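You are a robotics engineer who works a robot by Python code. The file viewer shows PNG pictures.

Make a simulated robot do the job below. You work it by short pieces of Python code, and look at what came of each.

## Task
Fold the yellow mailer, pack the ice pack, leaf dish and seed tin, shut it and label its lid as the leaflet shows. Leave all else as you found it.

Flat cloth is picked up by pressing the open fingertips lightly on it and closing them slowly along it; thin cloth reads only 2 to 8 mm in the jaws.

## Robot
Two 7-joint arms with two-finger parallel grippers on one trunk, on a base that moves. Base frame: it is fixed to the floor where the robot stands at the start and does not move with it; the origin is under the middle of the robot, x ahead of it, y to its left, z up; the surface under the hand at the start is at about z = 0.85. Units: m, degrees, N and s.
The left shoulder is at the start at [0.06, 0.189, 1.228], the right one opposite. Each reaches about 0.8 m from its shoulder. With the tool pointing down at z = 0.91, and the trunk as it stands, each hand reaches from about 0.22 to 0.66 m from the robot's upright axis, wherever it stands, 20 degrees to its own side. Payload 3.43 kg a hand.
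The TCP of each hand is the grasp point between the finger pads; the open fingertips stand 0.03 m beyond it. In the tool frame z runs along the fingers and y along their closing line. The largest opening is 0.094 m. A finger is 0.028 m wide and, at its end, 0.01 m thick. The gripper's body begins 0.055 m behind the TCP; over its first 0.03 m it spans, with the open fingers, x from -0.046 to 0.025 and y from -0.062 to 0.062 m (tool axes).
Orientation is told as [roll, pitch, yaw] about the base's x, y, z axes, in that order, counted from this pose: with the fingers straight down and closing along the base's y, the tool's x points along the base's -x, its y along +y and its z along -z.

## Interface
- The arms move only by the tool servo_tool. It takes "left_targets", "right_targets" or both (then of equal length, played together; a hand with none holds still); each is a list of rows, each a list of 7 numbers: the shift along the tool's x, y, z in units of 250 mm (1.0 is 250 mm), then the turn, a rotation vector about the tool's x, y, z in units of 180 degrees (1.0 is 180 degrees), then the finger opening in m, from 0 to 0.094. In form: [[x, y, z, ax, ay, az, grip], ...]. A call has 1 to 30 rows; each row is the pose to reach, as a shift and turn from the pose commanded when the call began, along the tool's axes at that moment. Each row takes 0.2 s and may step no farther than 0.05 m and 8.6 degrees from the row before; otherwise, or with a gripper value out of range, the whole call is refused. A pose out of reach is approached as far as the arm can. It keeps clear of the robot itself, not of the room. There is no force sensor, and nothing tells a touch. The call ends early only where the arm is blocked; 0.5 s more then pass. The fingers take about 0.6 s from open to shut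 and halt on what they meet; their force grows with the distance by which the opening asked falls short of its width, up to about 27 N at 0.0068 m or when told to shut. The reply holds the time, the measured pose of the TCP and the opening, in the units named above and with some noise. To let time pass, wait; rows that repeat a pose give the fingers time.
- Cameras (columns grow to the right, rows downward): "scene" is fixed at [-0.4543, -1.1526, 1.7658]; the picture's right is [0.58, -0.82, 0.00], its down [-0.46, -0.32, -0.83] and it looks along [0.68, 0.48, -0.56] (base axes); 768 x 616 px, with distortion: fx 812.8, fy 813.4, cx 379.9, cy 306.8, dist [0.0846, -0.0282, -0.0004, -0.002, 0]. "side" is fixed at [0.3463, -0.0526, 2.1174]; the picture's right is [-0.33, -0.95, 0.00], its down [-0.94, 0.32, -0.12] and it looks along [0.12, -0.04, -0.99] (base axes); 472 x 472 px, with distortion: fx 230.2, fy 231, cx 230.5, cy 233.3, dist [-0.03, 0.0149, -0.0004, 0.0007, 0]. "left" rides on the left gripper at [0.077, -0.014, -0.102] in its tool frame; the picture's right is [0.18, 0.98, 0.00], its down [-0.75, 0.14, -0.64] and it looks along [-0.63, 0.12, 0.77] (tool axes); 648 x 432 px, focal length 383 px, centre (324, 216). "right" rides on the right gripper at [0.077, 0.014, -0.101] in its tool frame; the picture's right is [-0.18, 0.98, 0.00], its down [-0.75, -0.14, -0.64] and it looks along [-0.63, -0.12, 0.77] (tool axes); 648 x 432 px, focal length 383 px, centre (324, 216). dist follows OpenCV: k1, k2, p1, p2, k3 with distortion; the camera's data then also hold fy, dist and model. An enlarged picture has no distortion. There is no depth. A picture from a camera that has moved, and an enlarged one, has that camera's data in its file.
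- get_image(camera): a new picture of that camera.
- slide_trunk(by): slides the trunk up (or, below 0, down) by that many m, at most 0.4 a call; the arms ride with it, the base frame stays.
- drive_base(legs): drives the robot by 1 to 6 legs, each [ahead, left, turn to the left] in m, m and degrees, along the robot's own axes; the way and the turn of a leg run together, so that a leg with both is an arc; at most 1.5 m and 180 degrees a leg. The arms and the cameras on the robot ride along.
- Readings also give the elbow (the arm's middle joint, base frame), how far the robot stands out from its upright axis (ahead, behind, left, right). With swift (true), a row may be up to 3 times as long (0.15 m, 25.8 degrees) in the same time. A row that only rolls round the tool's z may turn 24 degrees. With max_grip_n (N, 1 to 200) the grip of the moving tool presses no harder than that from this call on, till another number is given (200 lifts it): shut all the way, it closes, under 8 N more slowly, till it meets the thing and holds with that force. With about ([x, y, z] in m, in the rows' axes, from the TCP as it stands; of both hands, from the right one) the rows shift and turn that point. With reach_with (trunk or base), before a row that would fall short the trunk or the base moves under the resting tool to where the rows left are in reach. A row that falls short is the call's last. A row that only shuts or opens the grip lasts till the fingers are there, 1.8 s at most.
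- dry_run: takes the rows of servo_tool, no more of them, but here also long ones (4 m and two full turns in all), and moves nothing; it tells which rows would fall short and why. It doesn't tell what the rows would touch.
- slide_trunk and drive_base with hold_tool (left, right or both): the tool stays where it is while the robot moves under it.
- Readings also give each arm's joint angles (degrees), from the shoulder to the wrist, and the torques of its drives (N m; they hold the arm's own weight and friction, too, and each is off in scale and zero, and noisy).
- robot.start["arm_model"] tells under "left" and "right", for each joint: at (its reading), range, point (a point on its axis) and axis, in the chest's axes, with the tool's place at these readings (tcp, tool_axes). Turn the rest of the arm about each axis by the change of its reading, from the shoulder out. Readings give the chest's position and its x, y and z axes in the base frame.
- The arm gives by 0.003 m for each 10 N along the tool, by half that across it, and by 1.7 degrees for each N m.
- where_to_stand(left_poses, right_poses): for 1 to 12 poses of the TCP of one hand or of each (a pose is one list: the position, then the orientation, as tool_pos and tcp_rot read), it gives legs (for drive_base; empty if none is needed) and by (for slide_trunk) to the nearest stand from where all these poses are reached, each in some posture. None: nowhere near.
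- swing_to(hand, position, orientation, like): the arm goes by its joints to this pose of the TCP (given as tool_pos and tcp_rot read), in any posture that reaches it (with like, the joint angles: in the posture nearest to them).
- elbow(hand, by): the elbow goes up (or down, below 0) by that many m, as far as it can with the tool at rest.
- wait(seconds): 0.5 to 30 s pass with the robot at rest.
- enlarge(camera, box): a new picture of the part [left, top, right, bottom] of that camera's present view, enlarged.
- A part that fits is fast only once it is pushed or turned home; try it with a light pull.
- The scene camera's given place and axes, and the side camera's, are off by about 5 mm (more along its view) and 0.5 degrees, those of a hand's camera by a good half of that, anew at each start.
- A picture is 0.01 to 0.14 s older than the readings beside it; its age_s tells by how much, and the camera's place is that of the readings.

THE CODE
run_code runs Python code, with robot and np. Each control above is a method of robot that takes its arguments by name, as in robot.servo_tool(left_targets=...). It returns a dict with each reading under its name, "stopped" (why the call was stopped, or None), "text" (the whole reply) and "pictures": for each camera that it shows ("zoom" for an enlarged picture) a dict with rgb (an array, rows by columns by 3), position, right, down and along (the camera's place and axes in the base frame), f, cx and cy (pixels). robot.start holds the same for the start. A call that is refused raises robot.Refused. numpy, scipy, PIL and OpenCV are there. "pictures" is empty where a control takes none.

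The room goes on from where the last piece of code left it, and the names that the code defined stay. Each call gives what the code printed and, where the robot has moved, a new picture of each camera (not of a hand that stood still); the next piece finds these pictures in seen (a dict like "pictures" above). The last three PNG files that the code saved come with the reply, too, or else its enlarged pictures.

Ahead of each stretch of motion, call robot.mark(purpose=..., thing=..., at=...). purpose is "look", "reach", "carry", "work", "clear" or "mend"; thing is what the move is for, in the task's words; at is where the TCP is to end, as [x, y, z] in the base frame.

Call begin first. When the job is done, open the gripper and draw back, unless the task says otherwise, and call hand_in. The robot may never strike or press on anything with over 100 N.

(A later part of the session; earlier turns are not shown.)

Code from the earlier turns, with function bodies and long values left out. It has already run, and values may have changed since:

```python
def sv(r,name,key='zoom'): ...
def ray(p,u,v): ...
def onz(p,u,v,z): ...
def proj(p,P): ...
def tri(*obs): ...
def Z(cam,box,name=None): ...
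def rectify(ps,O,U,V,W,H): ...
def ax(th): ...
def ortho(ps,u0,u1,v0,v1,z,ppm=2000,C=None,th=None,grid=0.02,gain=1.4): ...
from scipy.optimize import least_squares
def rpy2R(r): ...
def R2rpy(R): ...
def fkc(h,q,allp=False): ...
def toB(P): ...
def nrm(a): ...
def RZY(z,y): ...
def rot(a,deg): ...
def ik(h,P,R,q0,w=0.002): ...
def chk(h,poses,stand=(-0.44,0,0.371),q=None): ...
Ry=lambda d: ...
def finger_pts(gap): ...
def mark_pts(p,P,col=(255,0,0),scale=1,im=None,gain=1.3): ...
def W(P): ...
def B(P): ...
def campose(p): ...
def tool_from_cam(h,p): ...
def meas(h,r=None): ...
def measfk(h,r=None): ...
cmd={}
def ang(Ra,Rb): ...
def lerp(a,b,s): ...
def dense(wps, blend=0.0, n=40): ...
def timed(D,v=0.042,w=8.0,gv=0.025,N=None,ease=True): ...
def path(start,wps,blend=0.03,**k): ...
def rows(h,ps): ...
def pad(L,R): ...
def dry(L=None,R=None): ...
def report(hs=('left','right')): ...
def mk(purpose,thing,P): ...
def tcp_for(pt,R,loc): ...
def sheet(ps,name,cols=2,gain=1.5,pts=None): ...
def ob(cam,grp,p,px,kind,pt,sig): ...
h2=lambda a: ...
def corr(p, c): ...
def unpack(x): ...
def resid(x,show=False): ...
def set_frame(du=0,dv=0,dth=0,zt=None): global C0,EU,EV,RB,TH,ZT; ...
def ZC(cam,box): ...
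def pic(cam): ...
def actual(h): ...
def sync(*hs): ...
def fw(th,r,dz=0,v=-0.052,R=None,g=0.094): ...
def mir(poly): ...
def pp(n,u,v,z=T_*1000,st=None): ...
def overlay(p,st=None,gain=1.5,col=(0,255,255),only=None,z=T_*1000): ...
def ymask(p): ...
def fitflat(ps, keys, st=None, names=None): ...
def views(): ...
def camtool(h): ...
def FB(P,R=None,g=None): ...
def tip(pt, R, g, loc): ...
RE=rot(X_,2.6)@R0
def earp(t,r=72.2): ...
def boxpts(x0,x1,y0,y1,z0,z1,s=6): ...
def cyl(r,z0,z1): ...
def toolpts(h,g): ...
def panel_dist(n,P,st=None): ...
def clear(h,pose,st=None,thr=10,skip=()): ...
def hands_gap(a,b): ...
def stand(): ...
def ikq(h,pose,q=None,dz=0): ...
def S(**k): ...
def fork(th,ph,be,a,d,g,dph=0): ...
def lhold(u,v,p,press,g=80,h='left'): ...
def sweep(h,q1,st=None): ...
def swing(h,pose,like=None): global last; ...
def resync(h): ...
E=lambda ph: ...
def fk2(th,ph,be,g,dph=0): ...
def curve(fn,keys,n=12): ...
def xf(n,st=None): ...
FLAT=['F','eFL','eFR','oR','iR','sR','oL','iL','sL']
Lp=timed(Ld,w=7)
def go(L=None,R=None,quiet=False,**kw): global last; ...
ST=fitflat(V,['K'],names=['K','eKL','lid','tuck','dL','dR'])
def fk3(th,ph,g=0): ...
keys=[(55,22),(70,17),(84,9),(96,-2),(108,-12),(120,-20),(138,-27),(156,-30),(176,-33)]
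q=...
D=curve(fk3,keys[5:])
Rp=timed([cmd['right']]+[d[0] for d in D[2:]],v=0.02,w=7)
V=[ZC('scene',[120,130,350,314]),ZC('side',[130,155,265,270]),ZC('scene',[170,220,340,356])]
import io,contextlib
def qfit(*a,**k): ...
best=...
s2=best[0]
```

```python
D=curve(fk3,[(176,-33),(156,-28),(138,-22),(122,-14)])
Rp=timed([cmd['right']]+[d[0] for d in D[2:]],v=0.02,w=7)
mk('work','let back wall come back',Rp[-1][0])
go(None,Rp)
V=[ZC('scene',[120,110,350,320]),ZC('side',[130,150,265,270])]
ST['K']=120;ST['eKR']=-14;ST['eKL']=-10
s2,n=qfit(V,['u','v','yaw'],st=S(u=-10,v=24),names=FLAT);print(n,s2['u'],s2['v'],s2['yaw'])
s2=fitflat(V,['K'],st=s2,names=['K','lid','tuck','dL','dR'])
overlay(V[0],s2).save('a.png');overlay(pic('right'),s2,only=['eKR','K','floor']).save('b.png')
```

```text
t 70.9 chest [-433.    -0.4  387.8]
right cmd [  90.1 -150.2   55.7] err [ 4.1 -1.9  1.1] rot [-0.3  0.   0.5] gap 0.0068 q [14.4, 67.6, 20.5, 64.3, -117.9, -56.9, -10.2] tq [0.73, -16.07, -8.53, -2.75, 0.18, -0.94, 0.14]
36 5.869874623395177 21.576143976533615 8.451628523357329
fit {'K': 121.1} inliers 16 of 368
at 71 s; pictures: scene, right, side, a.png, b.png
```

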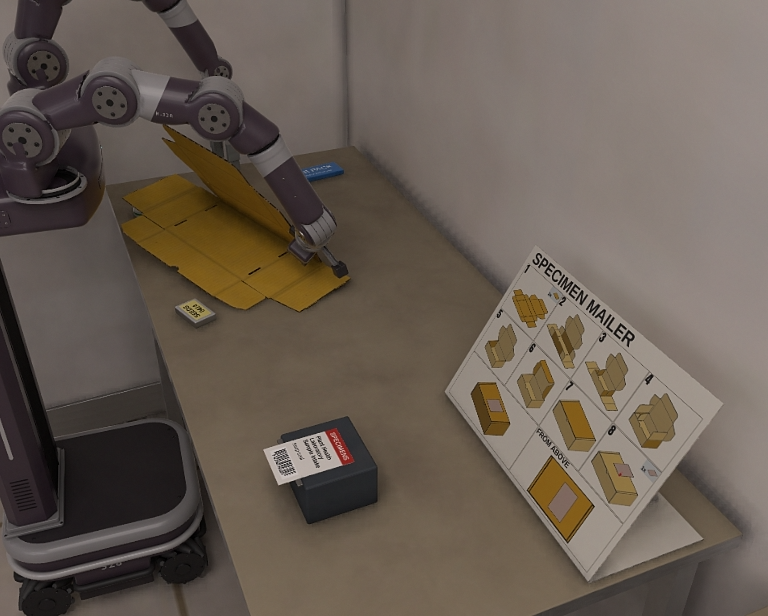

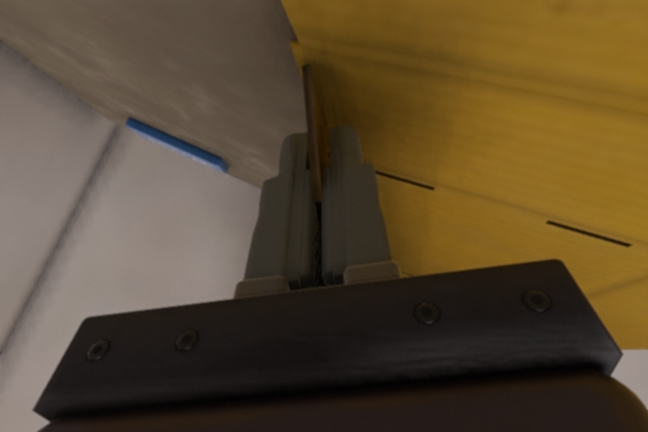

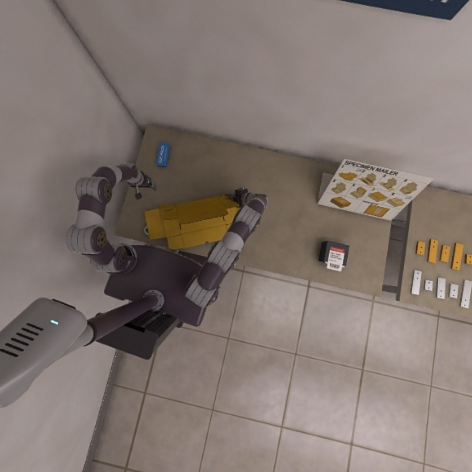

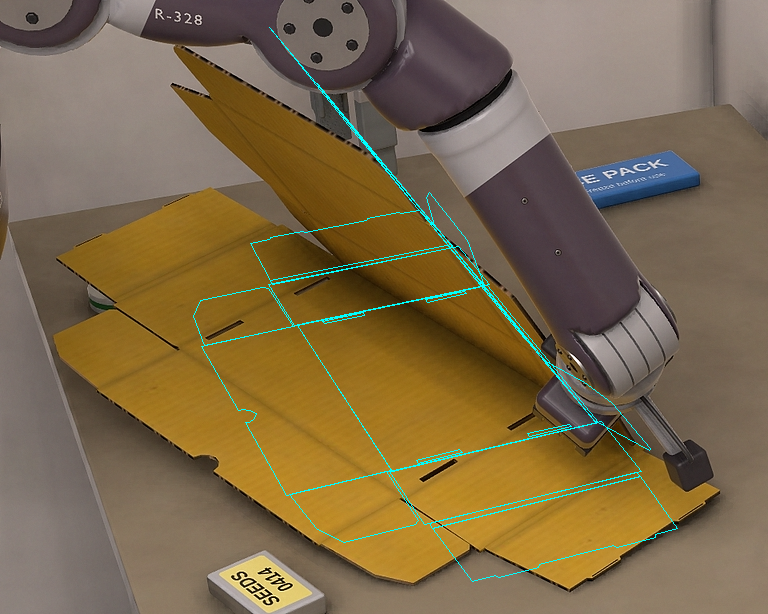

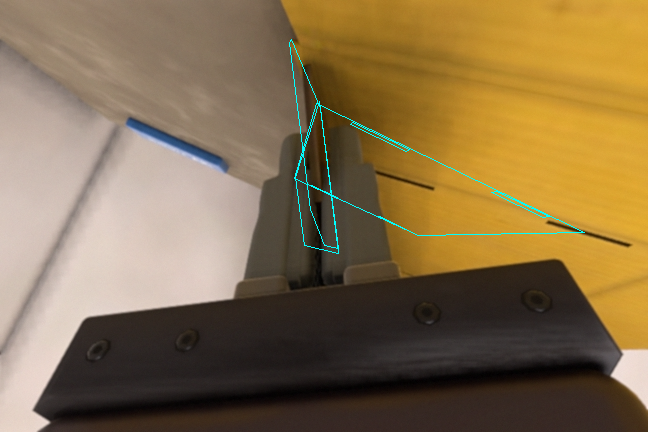

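```python
def fitpts(obs,keys,st):
    st=dict(st)
    def f(x):
        s=dict(st);s.update(zip(keys,x));return np.concatenate([(proj(p,W(pp(n,*uv,st=s)))[0]-px) for p,px,n,uv in obs])
    r=least_squares(f,[st[k] for k in keys]);st.update(zip(keys,[float(v) for v in r.x]));print({k:round(st[k],1) for k in keys},'rms',np.round(np.sqrt((r.fun**2).mean()),1));return st
p=V[0]
obs=[(p,(224,330),'floor',(-43,118.75)),(p,(312,285),'floor',(43,118.75)),(p,(438,471),'floor',(-43,-118.75)),(p,(570,589),'iR',(-75.3,-283.3)),(p,(720,491),'iR',(75.3,-283.3)),(p,(57,258),'iL',(-75.3,283.3)),(p,(213,187),'iL',(75.3,283.3)),(p,(416,581),'eFR',(-139.5,-199)),(p,(56,333),'eFL',(-139.5,199))]
K6=['u','v','yaw','z','roll','pitch']
s2=fitpts(obs,K6,S(yaw=30,u=-30))
s2=fitflat(V,K6,st=s2,names=FLAT);s2=fitflat(V,['K'],st=s2,names=['K','lid','tuck','dL','dR'])
for n,uv in [('iL',(-75,283)),('iL',(75,283)),('eFL',(-140,199)),('eFR',(-140,-199)),('iR',(-75,-283)),('iR',(75,-283)),('floor',(80,-123)),('floor',(80,123)),('floor',(-80,123)),('floor',(-80,-123))]: print(n,uv,np.round(pp(n,*uv,0,s2)*1000))
overlay(V[0],s2).save('a.png');sheet([ZC('scene',[110,175,190,239]),ZC('side',[125,195,190,260])],'b.png');overlay(pic('right'),s2).save('c.png')
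```

```text
{'u': -50.5, 'v': -9.8, 'yaw': 32.3, 'z': 27.8, 'roll': 6.9, 'pitch': -3.0} rms 2.2
fit {'u': -53.4, 'v': -19.1, 'yaw': 32.1, 'z': 34.1, 'roll': 6.6, 'pitch': -3.2} inliers 368 of 788
fit {'K': 120.1} inliers 81 of 368
iL (-75, 283) [-266.  180.   63.]
iL (75, 283) [-139.  258.   71.]
eFL (-140, 199) [-277.   75.   49.]
eFR (-140, -199) [ -67. -260.    3.]
iR (-75, -283) [  32. -297.   -3.]
iR (75, -283) [ 160. -218.    6.]
floor (80, -123) [ 79. -81.  24.]
floor (80, 123) [-50. 126.  53.]
floor (-80, 123) [-186.   42.   44.]
floor (-80, -123) [ -56. -165.   15.]
at 71 s; pictures: a.png, b.png, c.png
```

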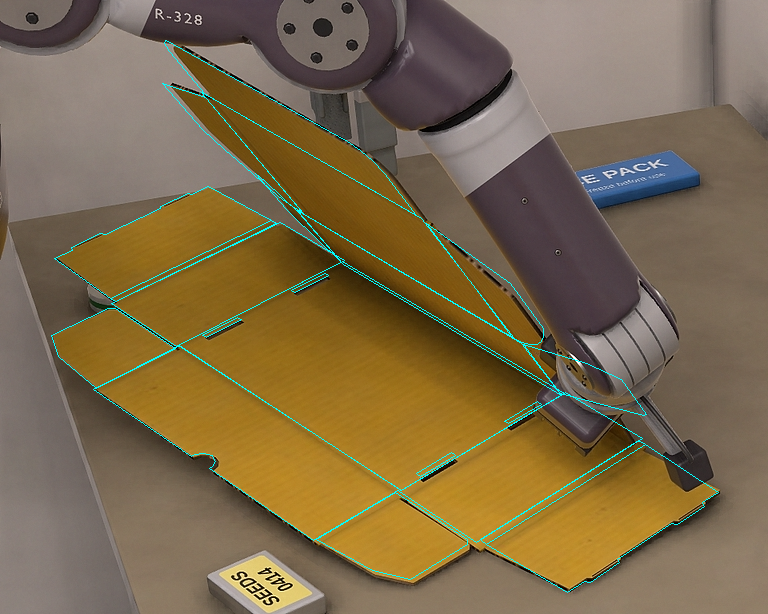

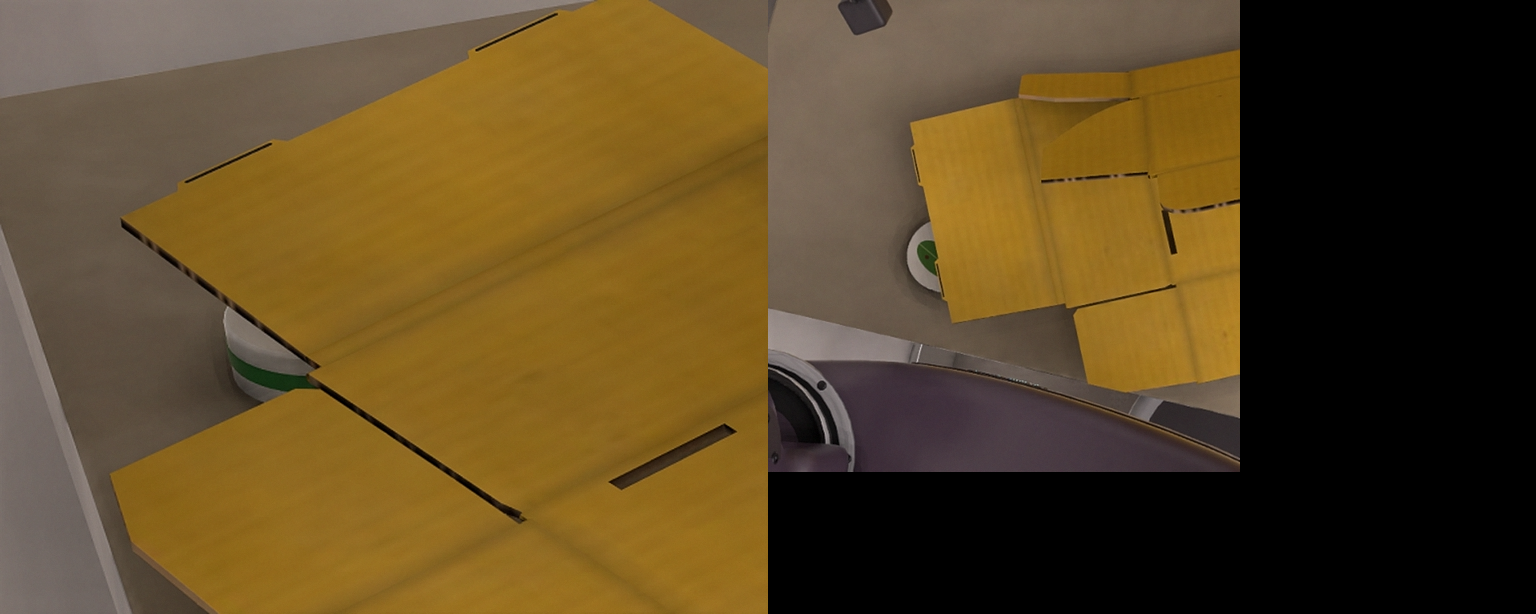

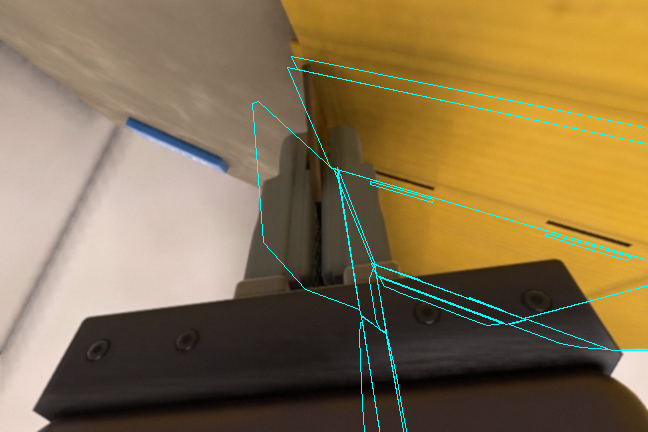

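```python
pr=pic('right');sd_=ZC('side',[125,195,190,260])
obs2=obs+[(pr,(434,188),'floor',(26.3,-118.75)),(pr,(547,222),'floor',(-26.3,-118.75)),(pr,(631,245),'floor',(-59.7,-118.75)),(sd_,(144,122),'iL',(75.3,283.3)),(sd_,(185,322),'iL',(-75.3,283.3)),(sd_,(402,231),'floor',(-43,118.75))]
s2=fitpts(obs2,K6+['oR','oL'],s2);s2=fitflat(V,['K'],st=s2,names=['K','lid','tuck','dL','dR'])
P,R=camtool('right')
def g_(ph):
    s=dict(s2,eKR=ph[0]);Rn,t=xf('eKR',s);return [(Rn.T@(P-t))[2]*1000-1.25,(Rn[:,2]@R[:,2])*50]
s2['eKR']=float(least_squares(g_,[0.]).x[0]);Rn,t=xf('eKR',s2)
print('eKR',s2['eKR'],'tip in ear',Rn.T@(P+R[:,2]*0.03-t)*1000-[80.3,-122,0],Rn.T@R)
for n,uv in [('iL',(-75,283)),('iL',(75,283)),('eFR',(-140,-199)),('iR',(-75,-283)),('floor',(80,-123)),('floor',(80,123))]: print(n,uv,np.round(pp(n,*uv,0,s2)*1000))
overlay(pr,s2,only=['eKR','K','floor','oR']).save('c.png')
```

```text
{'u': -51.3, 'v': -19.9, 'yaw': 32.2, 'z': 30.3, 'roll': 7.6, 'pitch': -2.1, 'oR': 3.8, 'oL': -0.4} rms 1.4
fit {'K': 120.7} inliers 109 of 368
eKR -0.9433000473736924 tip in ear [ 28.5602 -45.2249   0.9935] [[-0.4869  0.0233 -0.8732]
 [-0.8716  0.0521  0.4874]
 [ 0.0568  0.9984 -0.0051]]
iL (-75, 283) [-264.  178.   64.]
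iL (75, 283) [-137.  257.   69.]
eFR (-140, -199) [ -65. -261.   -1.]
iR (-75, -283) [  35. -298.    1.]
floor (80, -123) [ 82. -81.  17.]
floor (80, 123) [-48. 126.  49.]
at 71 s; pictures: c.png
```

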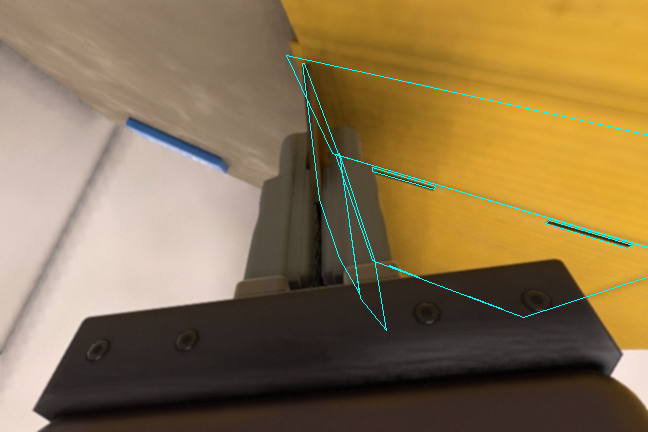

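```python
def sm(x): x=min(1,max(0,x));return x*x*(3-2*x)
c0=pp('floor',80,-123,0,s2);c1=np.array([0.086,-0.108,0])
def st_at(x):
    s=dict(s2);a=sm((x-0.12)/0.75);b=sm((x-0.5)/0.5)
    s['K']=s2['K']+(90-s2['K'])*sm(x/0.55);s['yaw']=s2['yaw']+(2-s2['yaw'])*a
    for k in ('roll','pitch','oR'): s[k]=s2[k]*(1-b)
    s.update(u=0,v=0,z=0);c=c0+(c1-c0)*np.array([a,a,b]);d=(c-pp('floor',80,-123,0,s))*1000;s.update(u=d[0],v=d[1],z=d[2]);return s
P,R,g=cmd['right'];Rn0,t0=xf('eKR',s2);Pl=Rn0.T@(P-t0);Rl=Rn0.T@R
def tl(s): Rn,t=xf('eKR',s);return (Rn@Pl+t,Rn@Rl,0.0)
D=[tl(st_at(x)) for x in np.linspace(0,1,61)]
Rp=timed(D,v=0.012,w=4.5)
Lp=path('left',[lhold(-10,295,0,-135)],N=4)
for x in (0.3,0.5,0.7,1): s=st_at(x);print(np.round(pp('iL',-75,283,0,s)*1000),np.round(pp('eFL',-140,199,0,s)*1000),np.round(pp('eFR',-140,-199,0,s)*1000),np.round(pp('iR',-75,-283,0,s)*1000))
if dry(Lp,Rp):
    mk('mend','yellow mailer (set it down square)',Rp[-1][0])
    go(Lp,Rp)
    ST=st_at(1);ST.update(z=0.,roll=0.,pitch=0.,oR=0.,oL=0.)
    V=[ZC('scene',[130,60,440,330]),ZC('side',[130,135,265,270])]
    s3=fitflat(V,['u','v','yaw'],st=S(yaw=10),names=FLAT)
    overlay(V[0],s3).save('a.png');overlay(V[1],s3).resize((700,700)).save('b.png')
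```

```text
[-243.  200.   64.] [-262.   96.   51.] [ -78. -253.   -1.] [  19. -298.    1.]
[-181.  247.   64.] [-219.  148.   51.] [-105. -229.   -1.] [ -19. -292.    1.]
[-111.  282.   41.] [-167.  192.   33.] [-126. -202.   -1.] [ -52. -279.    1.]
[-83. 292.  -1.] [-145.  206.    0.] [-131. -192.    0.] [ -63. -273.    0.]
dry 13 rows: every row is in reach
t 73.9 chest [-432.9   -0.2  387.8]
left cmd [-10.  295.  167.5] err [1.4 2.7 0.8] rot [ 0.  -0.1  0. ] gap 0.0801 q [16.4, 11.5, 56.3, 75.2, 0.0, 36.7, -0.3] tq [-0.18, -12.73, -9.64, -4.26, -0.13, 0.04, -0.17]
right cmd [  87.8 -165.5   55.7] err [ 2.7 -0.6  0.7] rot [0.2 0.6 0.4] gap 0.0068 q [9.5, 64.8, 14.3, 69.9, -138.2, -45.8, 47.7] tq [0.59, -17.07, -8.99, -2.67, 0.25, -0.52, 0.04]
fit {'u': -15.7, 'v': 0.5, 'yaw': 10.9} inliers 295 of 788
at 74 s; pictures: scene, right, left, side, a.png, b.png
```

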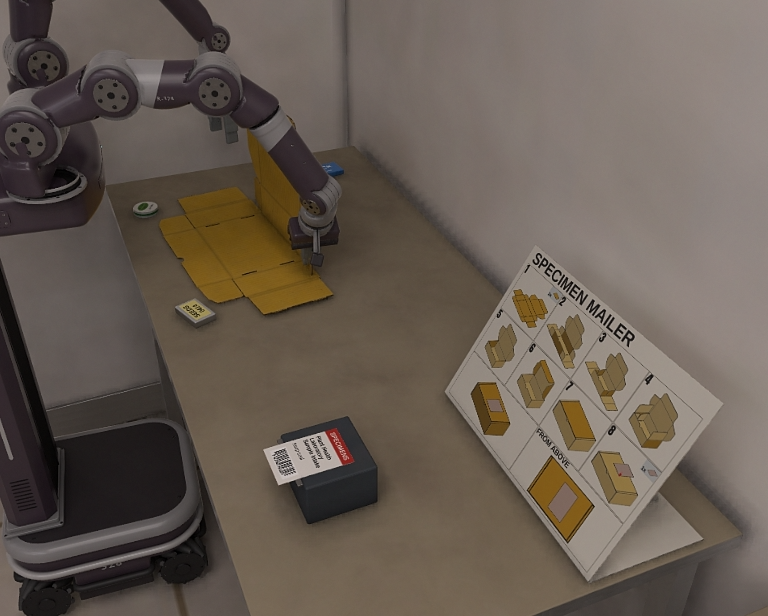

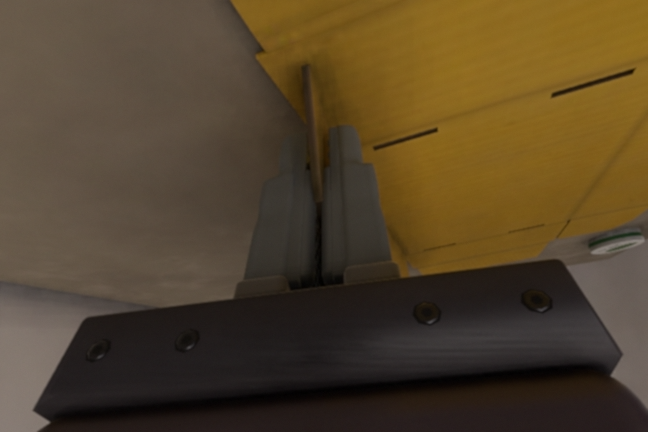

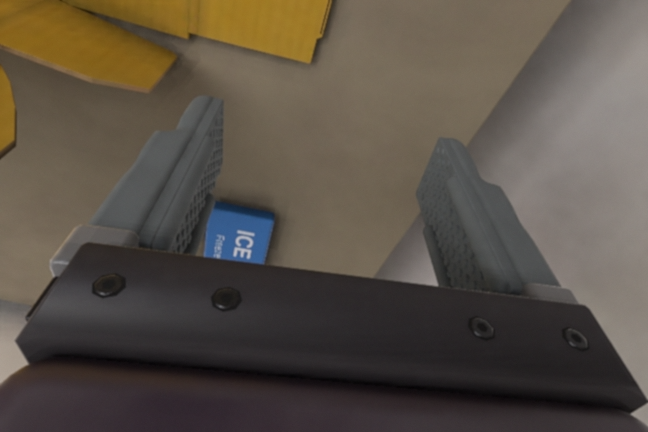

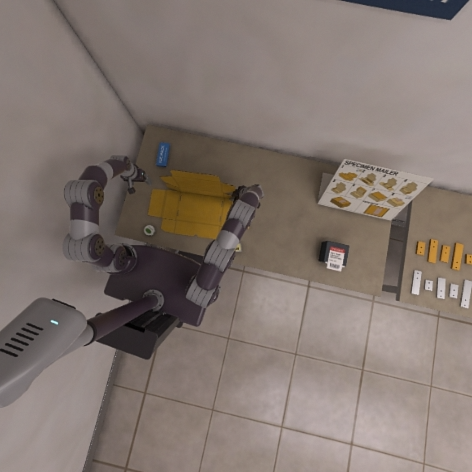

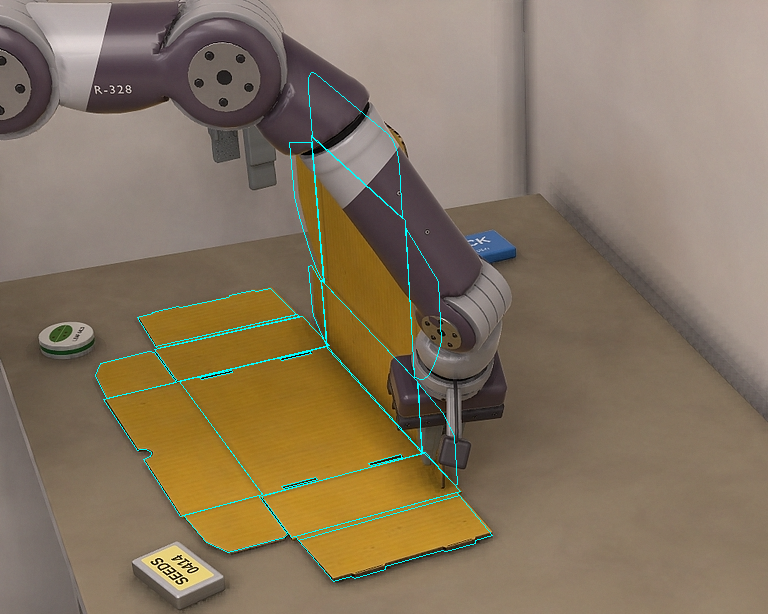

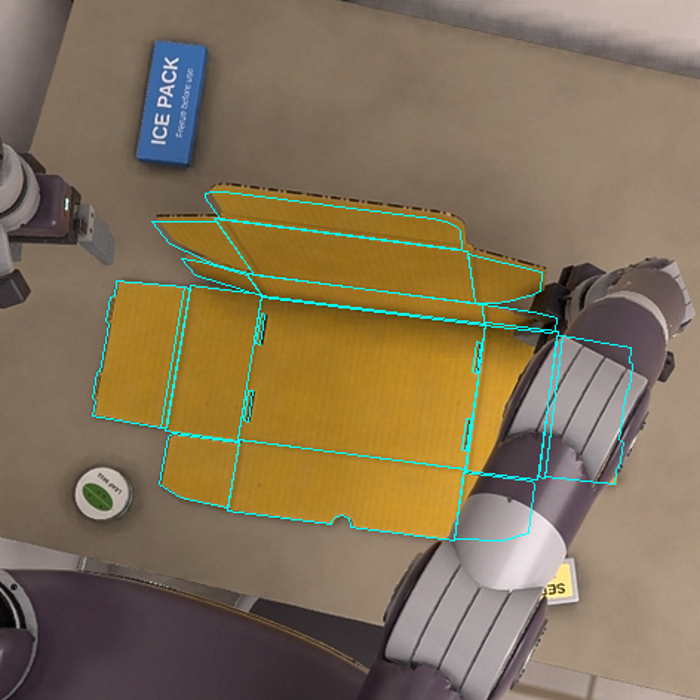

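```python
ST=dict(s3);ST['K']=88;ST['eKL']=-10
pr=pic('right');V=[ZC('scene',[150,170,350,330]),ZC('side',[130,135,265,270])]
ST=fitflat(V,['u','v','yaw'],names=FLAT);ST=fitflat(V,['K'],names=['K','lid','tuck','dL','dR'])
P,R=camtool('right')
def g_(x):
    s=dict(ST,eKR=x[0]);Rn,t=xf('eKR',s);return [(Rn.T@(P-t))[2]*1000-1.25,(Rn[:,2]@R[:,2])*50]
ST['eKR']=float(least_squares(g_,[0.]).x[0]);Rn,t=xf('eKR')
tp=Rn.T@(P+R[:,2]*0.03-t)*1000-[80.3,-122,0];be=np.degrees(np.arctan2(-(Rn.T@R)[0,2],(Rn.T@R)[1,2]));print('eKR',ST['eKR'],'tip',tp,'beta',be,(Rn.T@R)[2])
sync('left');sync('right')
def fk4(th,ph,g=0): return fork(th,ph,be,tp[0],-tp[1],g)
Lh=FB((-10,92,33-4.0),Ry(-90),0.07)
Lp=path('left',[FB((-10,220,130),Ry(-50),0.07),FB((-10,92,55),Ry(-90),0.07),Lh],blend=0.02)
Lp=Lp[:-1]+[lerp(Lp[-2],Lh,0.6),Lh]
print([clear('left',p,thr=12,skip=['table','floor']) for p in Lp])
D=curve(fk4,[(ST['K'],ST['eKR']),(88,30),(88,60),(88,95),(88,130)]);q=None
for d in D[::12]: q,e=ikq('right',d[0],q);print(np.round(q),round(e,1),clear('right',d[0],d[1],thr=12,skip=[('f+','eKR'),('f-','eKR')]),round(hands_gap(Lh,d[0])))
Rp=timed([cmd['right']]+[d[0] for d in D[2:]],w=7.5)
dry(Lp+[Lh]*len(Rp),[cmd['right']]*len(Lp)+Rp)
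```

```text
fit {'u': -15.5, 'v': 0.6, 'yaw': 10.9} inliers 396 of 788
fit {'K': 88.6} inliers 85 of 368
eKR 10.432837492731847 tip [ 29.3896 -48.3517   1.1899] beta 60.54279607620863 [ 0.0117  0.9999 -0.0012]
sync left [1.3 2.4 2. ]
sync right [ 1.9 -0.8  1.6]
[[], [], [], [], [], [], [], [], [], [], [], [], [], [], []]
[  10.   65.   14.   70. -138.  -46.   47.] 0.0 ['body/dR 3'] 212
[  10.   54.   24.   81. -119.  -33.   44.] 0.0 ['body/dR 9'] 193
[  4.  36.  49.  83. -70. -21.  28.] 0.0 [] 154
[-13.  36.  46.  94.   9. -22.  -2.] 0.0 [] 106
[-27.  51.  22.  97.  77. -24. -23.] 0.0 ['body/lid 11'] 9
dry 32 rows: every row is in reach
at 74 s; pictures: scene, side, 291_zoom.png, 292_zoom.png
```

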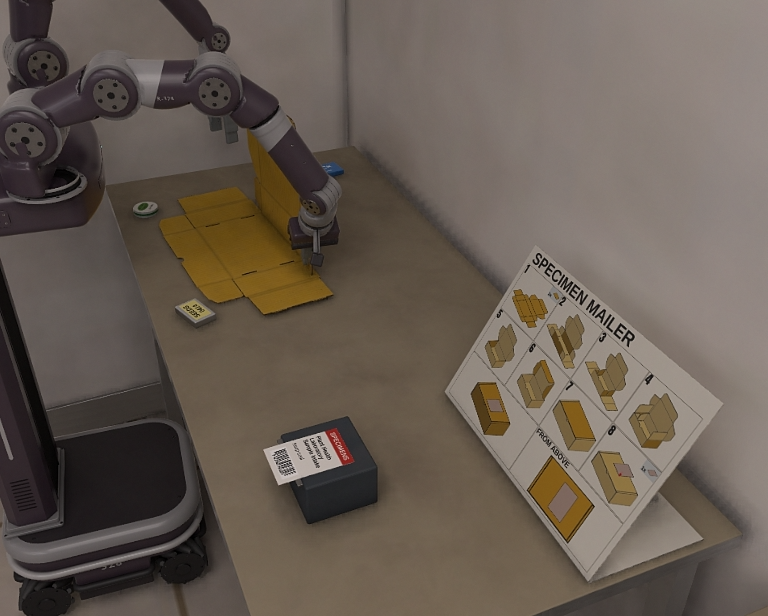

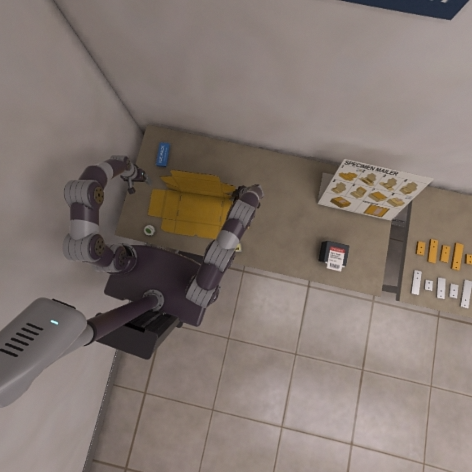

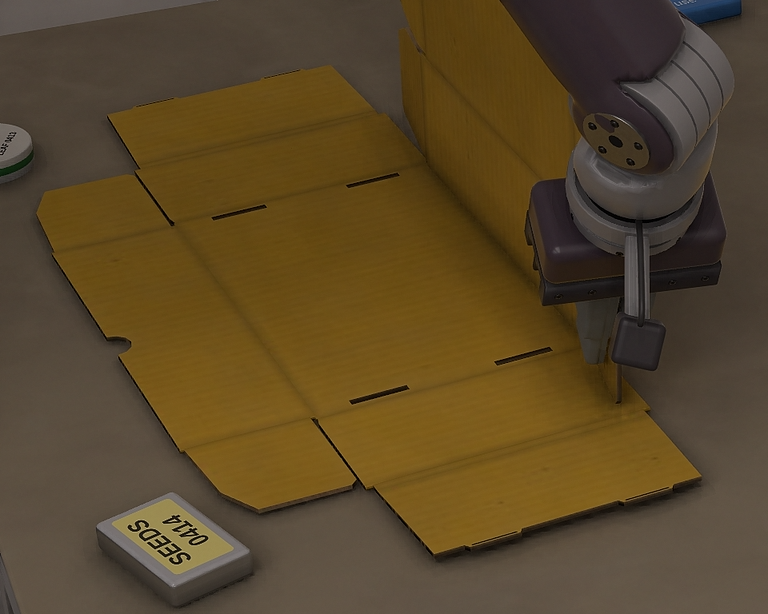

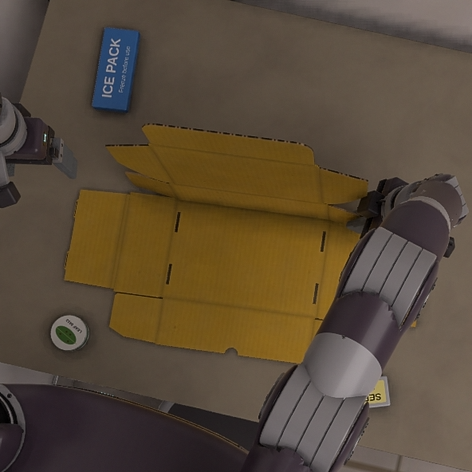

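```python
Lh=FB((-10,108,33-3.8),Ry(-90),0.07)
Lp=path('left',[FB((-10,220,130),Ry(-50),0.07),FB((-10,108,55),Ry(-90),0.07),Lh],blend=0.02)
Lp=Lp[:-1]+[lerp(Lp[-2],Lh,0.6),Lh]
mk('reach','yellow mailer (hold floor)',Lh[0])
go(Lp,None)
mk('work','fold back right ear in',Rp[-1][0])
go(None,Rp)
ST['eKR']=129
V=[ZC('scene',[150,150,350,310]),ZC('side',[130,135,265,270])]
s2=fitflat(V,['u','v','yaw'],names=FLAT);overlay(V[0],s2).save('a.png')
```

```text
t 77.2 chest [-434.5   -1.9  387.5]
left cmd [-45.8 104.8  29.2] err [1.7 0.9 3.3] rot [ 0.1 -0.1  0.2] gap 0.07 q [-14.3, 27.2, 65.1, 70.8, -0.4, 16.8, -64.4] tq [-0.31, -10.92, -7.01, -2.59, -0.04, -0.12, -0.21]
t 80.9 chest [-434.7    0.2  387.9]
right cmd [ 33.2 -72.9  58.4] err [-1.5 -2.1  0.8] rot [-0.1  0.2 -0.1] gap 0.0069 q [-26.9, 42.5, 38.1, 86.1, 85.7, -23.7, -32.5] tq [0.22, -14.12, -8.62, -2.1, -0.19, 0.12, 0.09]
fit {'u': -19.3, 'v': 4.9, 'yaw': 9.0} inliers 399 of 788
at 81 s; pictures: scene, right, left, side, a.png
```

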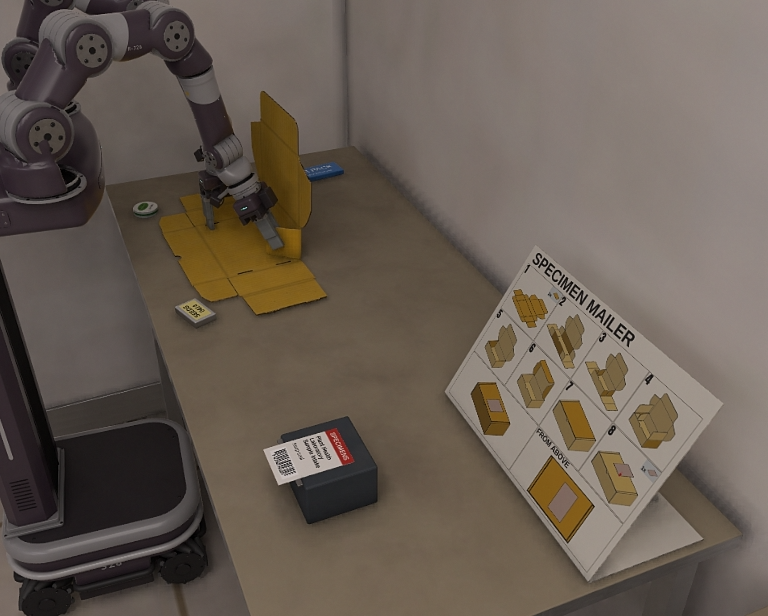

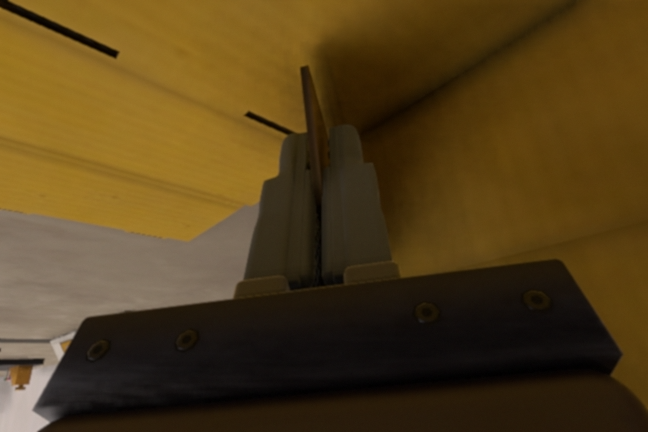

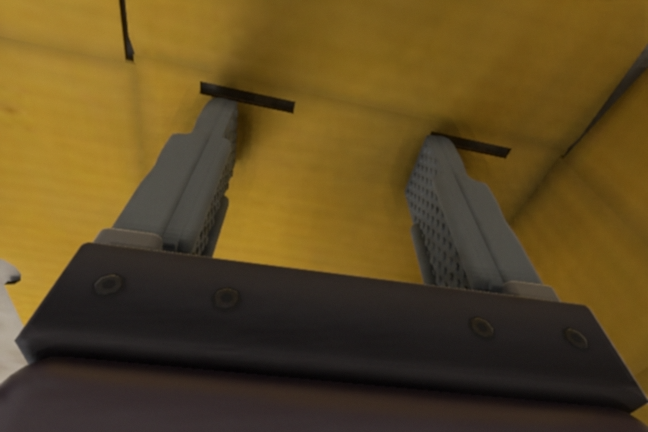

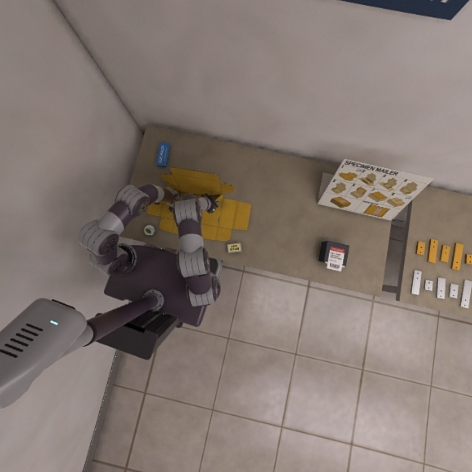

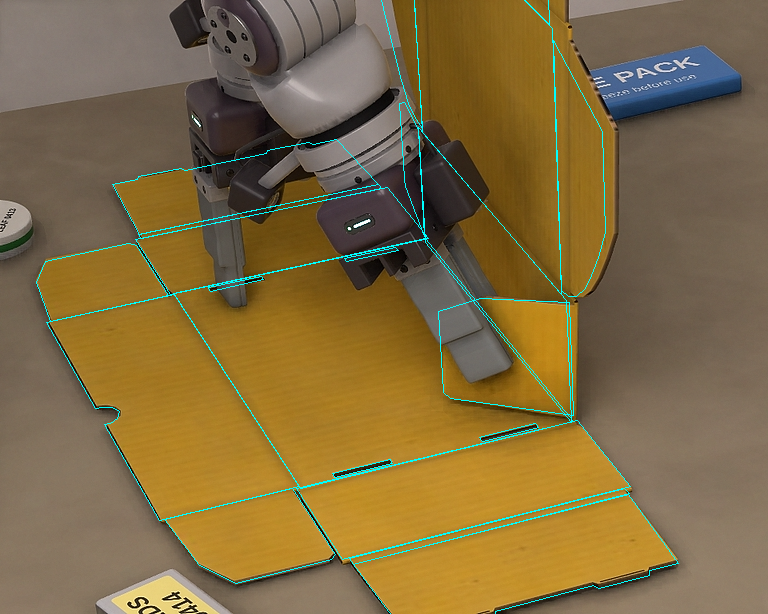

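```python
D=curve(fk4,[(88,130),(87,100),(82,76)])
R1=timed([cmd['right']]+[d[0] for d in D[2:]],w=8)
P,R,_=R1[-1];hov=tip((-113,-206,12),RE,94,(0,-47,30))
R2=path((P,R,0.007),[(P-R[:,2]*0.004,R,0.05),(P-R[:,2]*0.06+R[:,1]*-0.004,R,0.075),tip((-105,-206,45),RE,94,(0,-47,30)),hov],blend=0.015)
Rp=R1+R2
print([clear('right',p,S(K=62,eKR=56),thr=8) for p in R2])
if dry(None,Rp):
    mk('clear','yellow mailer (let go of back right ear)',R1[-1][0]);go(None,R1,quiet=True)
    mk('reach','yellow mailer (front right ear)',hov[0]);go(None,R2)
    V=[ZC('scene',[170,80,400,320]),ZC('side',[130,130,265,265])]
    ST.update(K=58,eKR=56,lid=-2)
    ST=fitflat(V,['u','v','yaw'],names=FLAT);ST=fitflat(V,['K','lid'],names=['K','lid','tuck','dL','dR'])
    overlay(V[0]).save('a.png');overlay(V[1]).resize((800,800)).save('b.png')
```

```text
[['f-/eKR 0'], ['f-/eKR 0'], ['f-/eKR 5'], [], [], [], [], []]
dry 16 rows: every row is in reach
t 86.2 chest [-435.1   -1.1  387.2]
right cmd [ -96.2 -178.2   44.1] err [ 1.3 -1.3  0.6] rot [0.2 0.4 0.1] gap 0.0943 q [0.0, 38.0, 36.2, 108.4, -57.4, -3.3, 46.5] tq [0.03, -11.74, -6.69, 0.19, -0.2, 0.06, 0.09]
fit {'u': -17.8, 'v': 5.5, 'yaw': 9.6} inliers 370 of 788
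fit {'K': 75.9, 'lid': 1.0} inliers 257 of 368
at 86 s; pictures: scene, right, side, a.png, b.png
```

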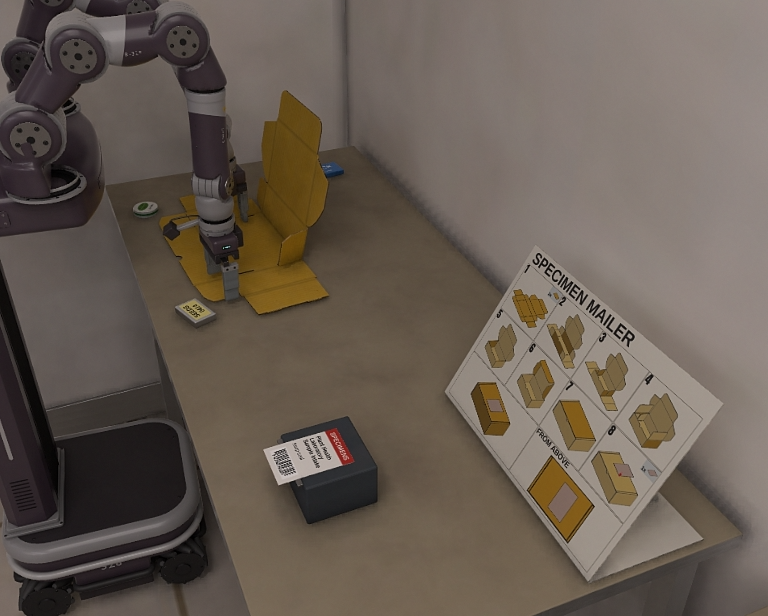

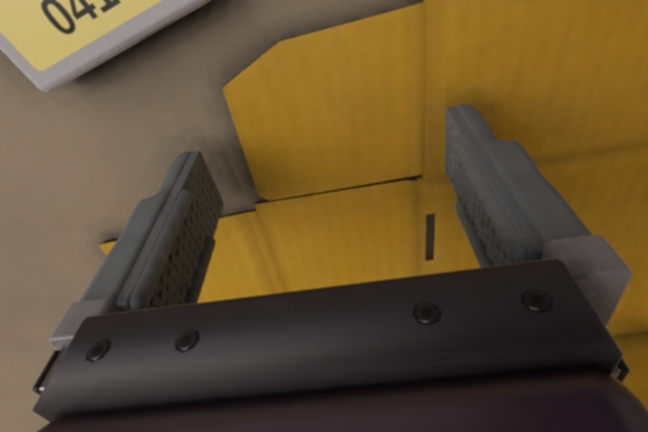

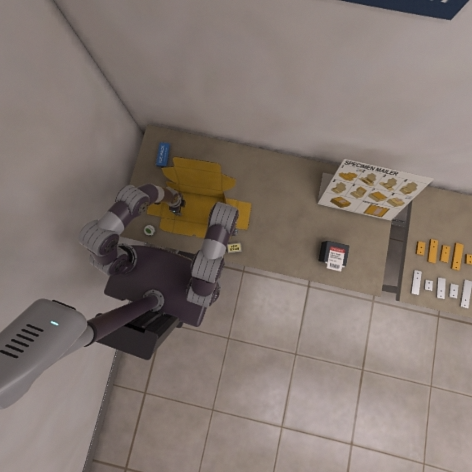

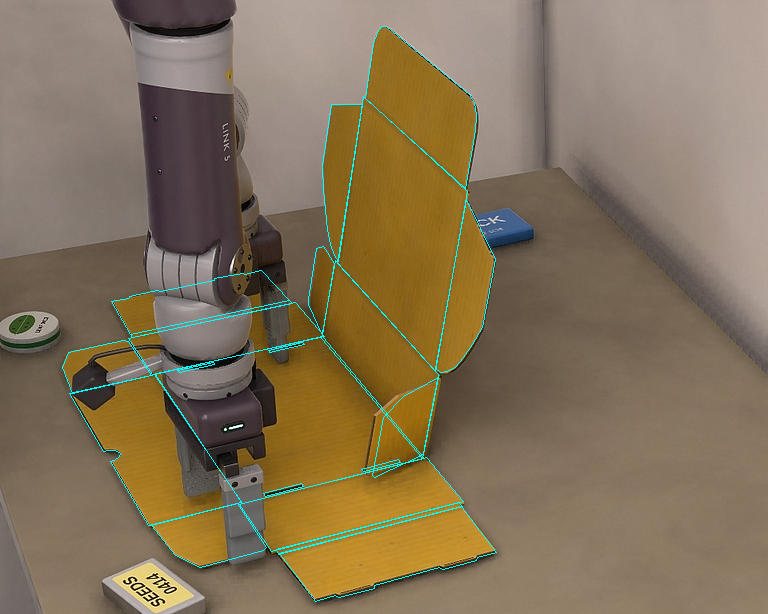

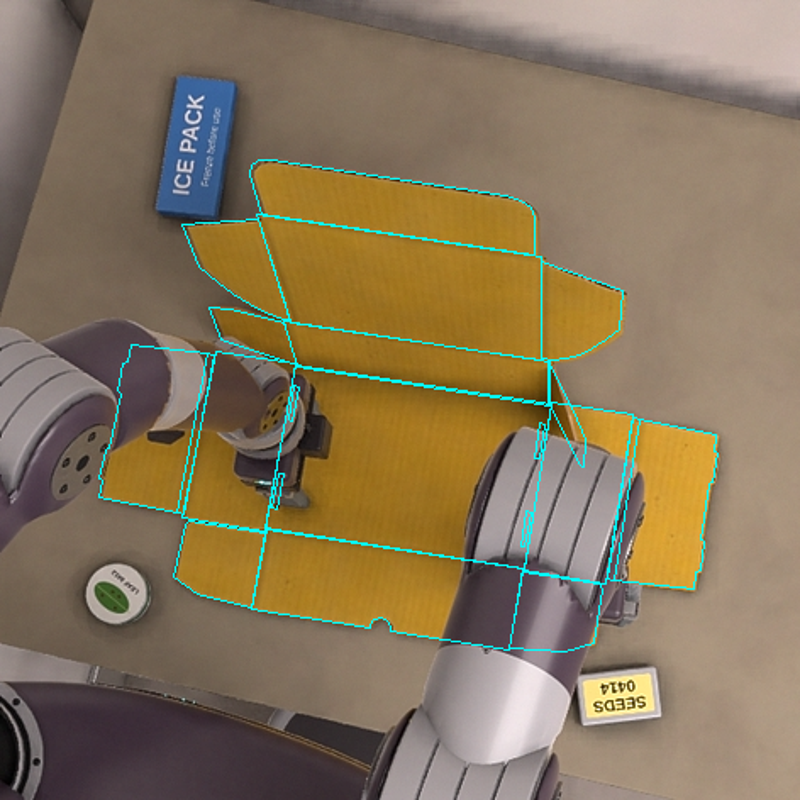

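```python
ST['eKR']=60;sync('right')
loc=(0,-47,30)
Rp=[tip((-113,-205,3),RE,94,loc),tip((-113,-203,-1.6),RE,94,loc),tip((-113,-198,-1.6),RE,94,loc),tip((-113,-195,-1.6),RE,94,loc),tip((-113,-194.8,-1.2),RE,94,loc),tip((-113,-194.6,2.5),RE,94,loc),tip((-113,-194.1,7.5),RE,94,loc)]
mk('work','lift front right ear by its edge',Rp[-1][0])
go(None,Rp);print(camtool('right')[0]*1000)
ST['eFR']=5.5
im=overlay(ZC('right',[120,20,450,240]));im.save('a.png');sheet([ZC('scene',[195,265,265,321])],'b.png',1,1.8)
```

```text
sync right [-0.2 -1.   1.3]
t 87.9 chest [-435.4   -1.2  387.1]
right cmd [-104.4 -159.8   39.6] err [ 1.4 -2.5 -1.7] rot [-0.2  0.4 -0. ] gap 0.0943 q [-4.1, 34.2, 44.5, 103.7, -52.4, -3.1, 47.1] tq [-0.02, -10.75, -6.85, -0.11, -0.35, -0.64, 0.0]
[-105.3144 -161.1138   38.1267]
at 88 s; pictures: scene, right, side, a.png, b.png
```

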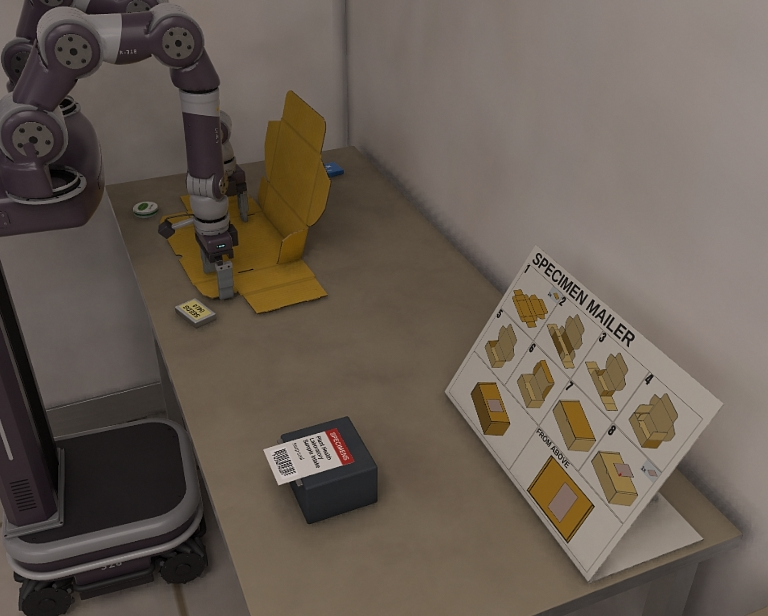

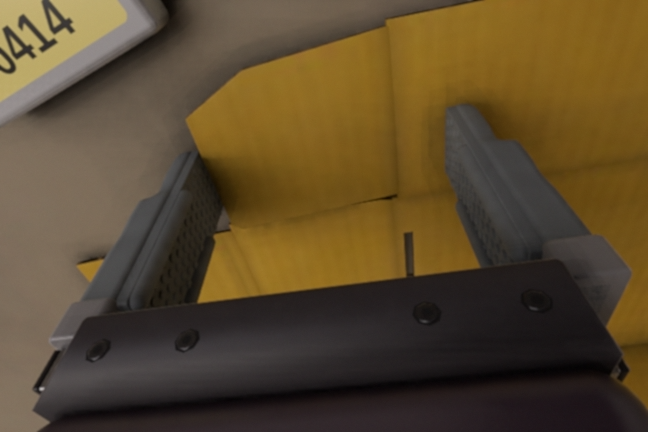

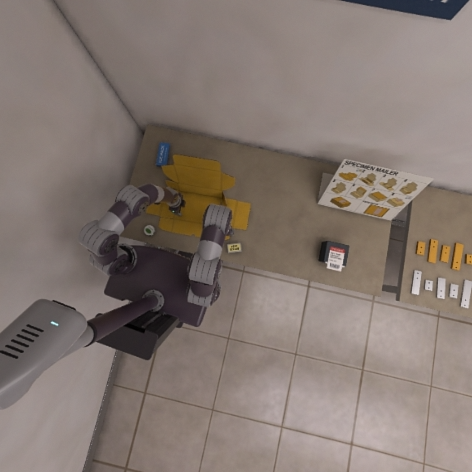

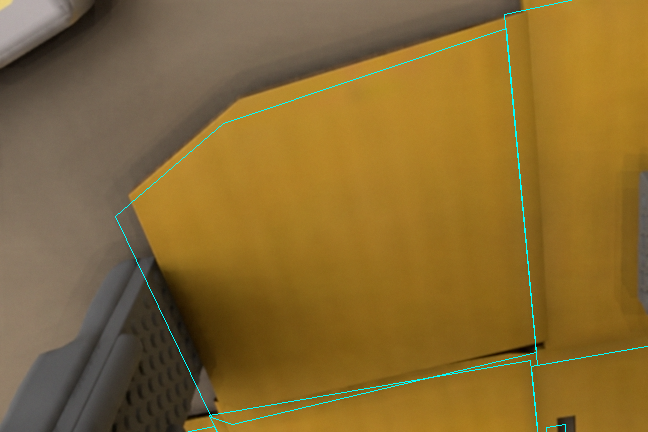

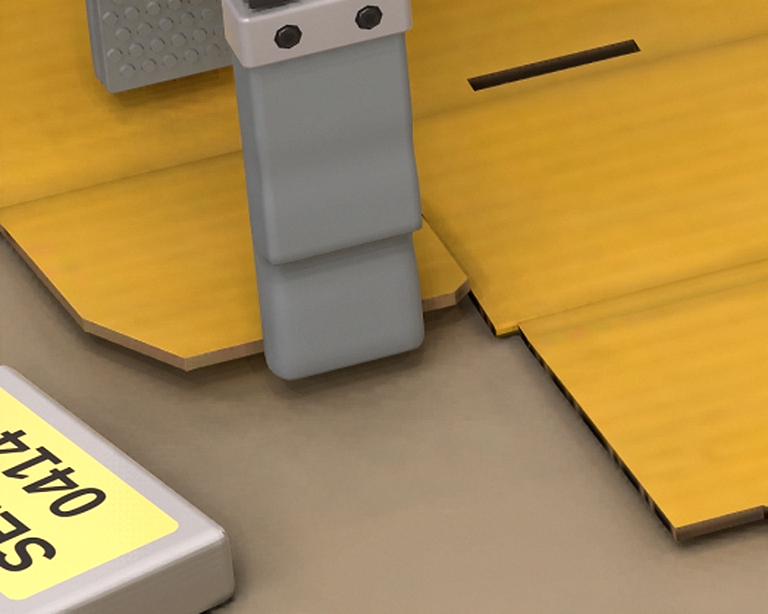

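```python
def earF(t,r): return tip((-113,-122-r*np.cos(np.radians(t)),r*np.sin(np.radians(t))),RE,94,loc)
Rp=[earF(t,r) for t,r in ((10,72.0),(16,71.4),(24,70.8),(34,70.6),(45,70.8),(56,71.3),(66,72),(72,72.5))]
mk('work','lift front right ear by its edge',Rp[-1][0])
go(None,Rp,quiet=True);z1=ZC('scene',[185,235,275,307])
Rp=[tip((-113,-152,76),RE,94,loc),tip((-113,-175,84),RE,94,loc)]
mk('reach','yellow mailer (front right ear, to pinch)',Rp[-1][0])
go(None,Rp)
V=[ZC('scene',[150,190,340,342]),ZC('side',[130,130,265,265]),pic('right')]
ST['eFR']=32;FLAT=['F','eFL','oR','iR','sR','oL','iL','sL']
ST=fitflat(V,['u','v','yaw'],names=FLAT);ST=fitflat(V,['eFR'],names=['eFR']);ST=fitflat([ZC('scene',[170,80,400,320]),V[1]],['K','lid'],names=['K','lid','tuck','dL','dR'])
sheet([z1],'a.png',1,1.8);overlay(V[2]).save('b.png')
```

```text
t 91.1 chest [-435.3   -1.   387.2]
right cmd [-107.6 -141.   116.1] err [ 1.2  0.5 -2.5] rot [0.3 0.2 0.1] gap 0.0943 q [-8.0, 43.0, 2.3, 136.5, -62.0, -3.2, 60.4] tq [0.08, -11.22, -5.66, -0.25, -0.18, 0.05, 0.07]
fit {'u': -17.1, 'v': 12.5, 'yaw': 8.6} inliers 411 of 1029
fit {'eFR': 29.9} inliers 64 of 153
fit {'K': 72.9, 'lid': 0.8} inliers 260 of 368
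at 91 s; pictures: scene, right, side, a.png, b.png
```

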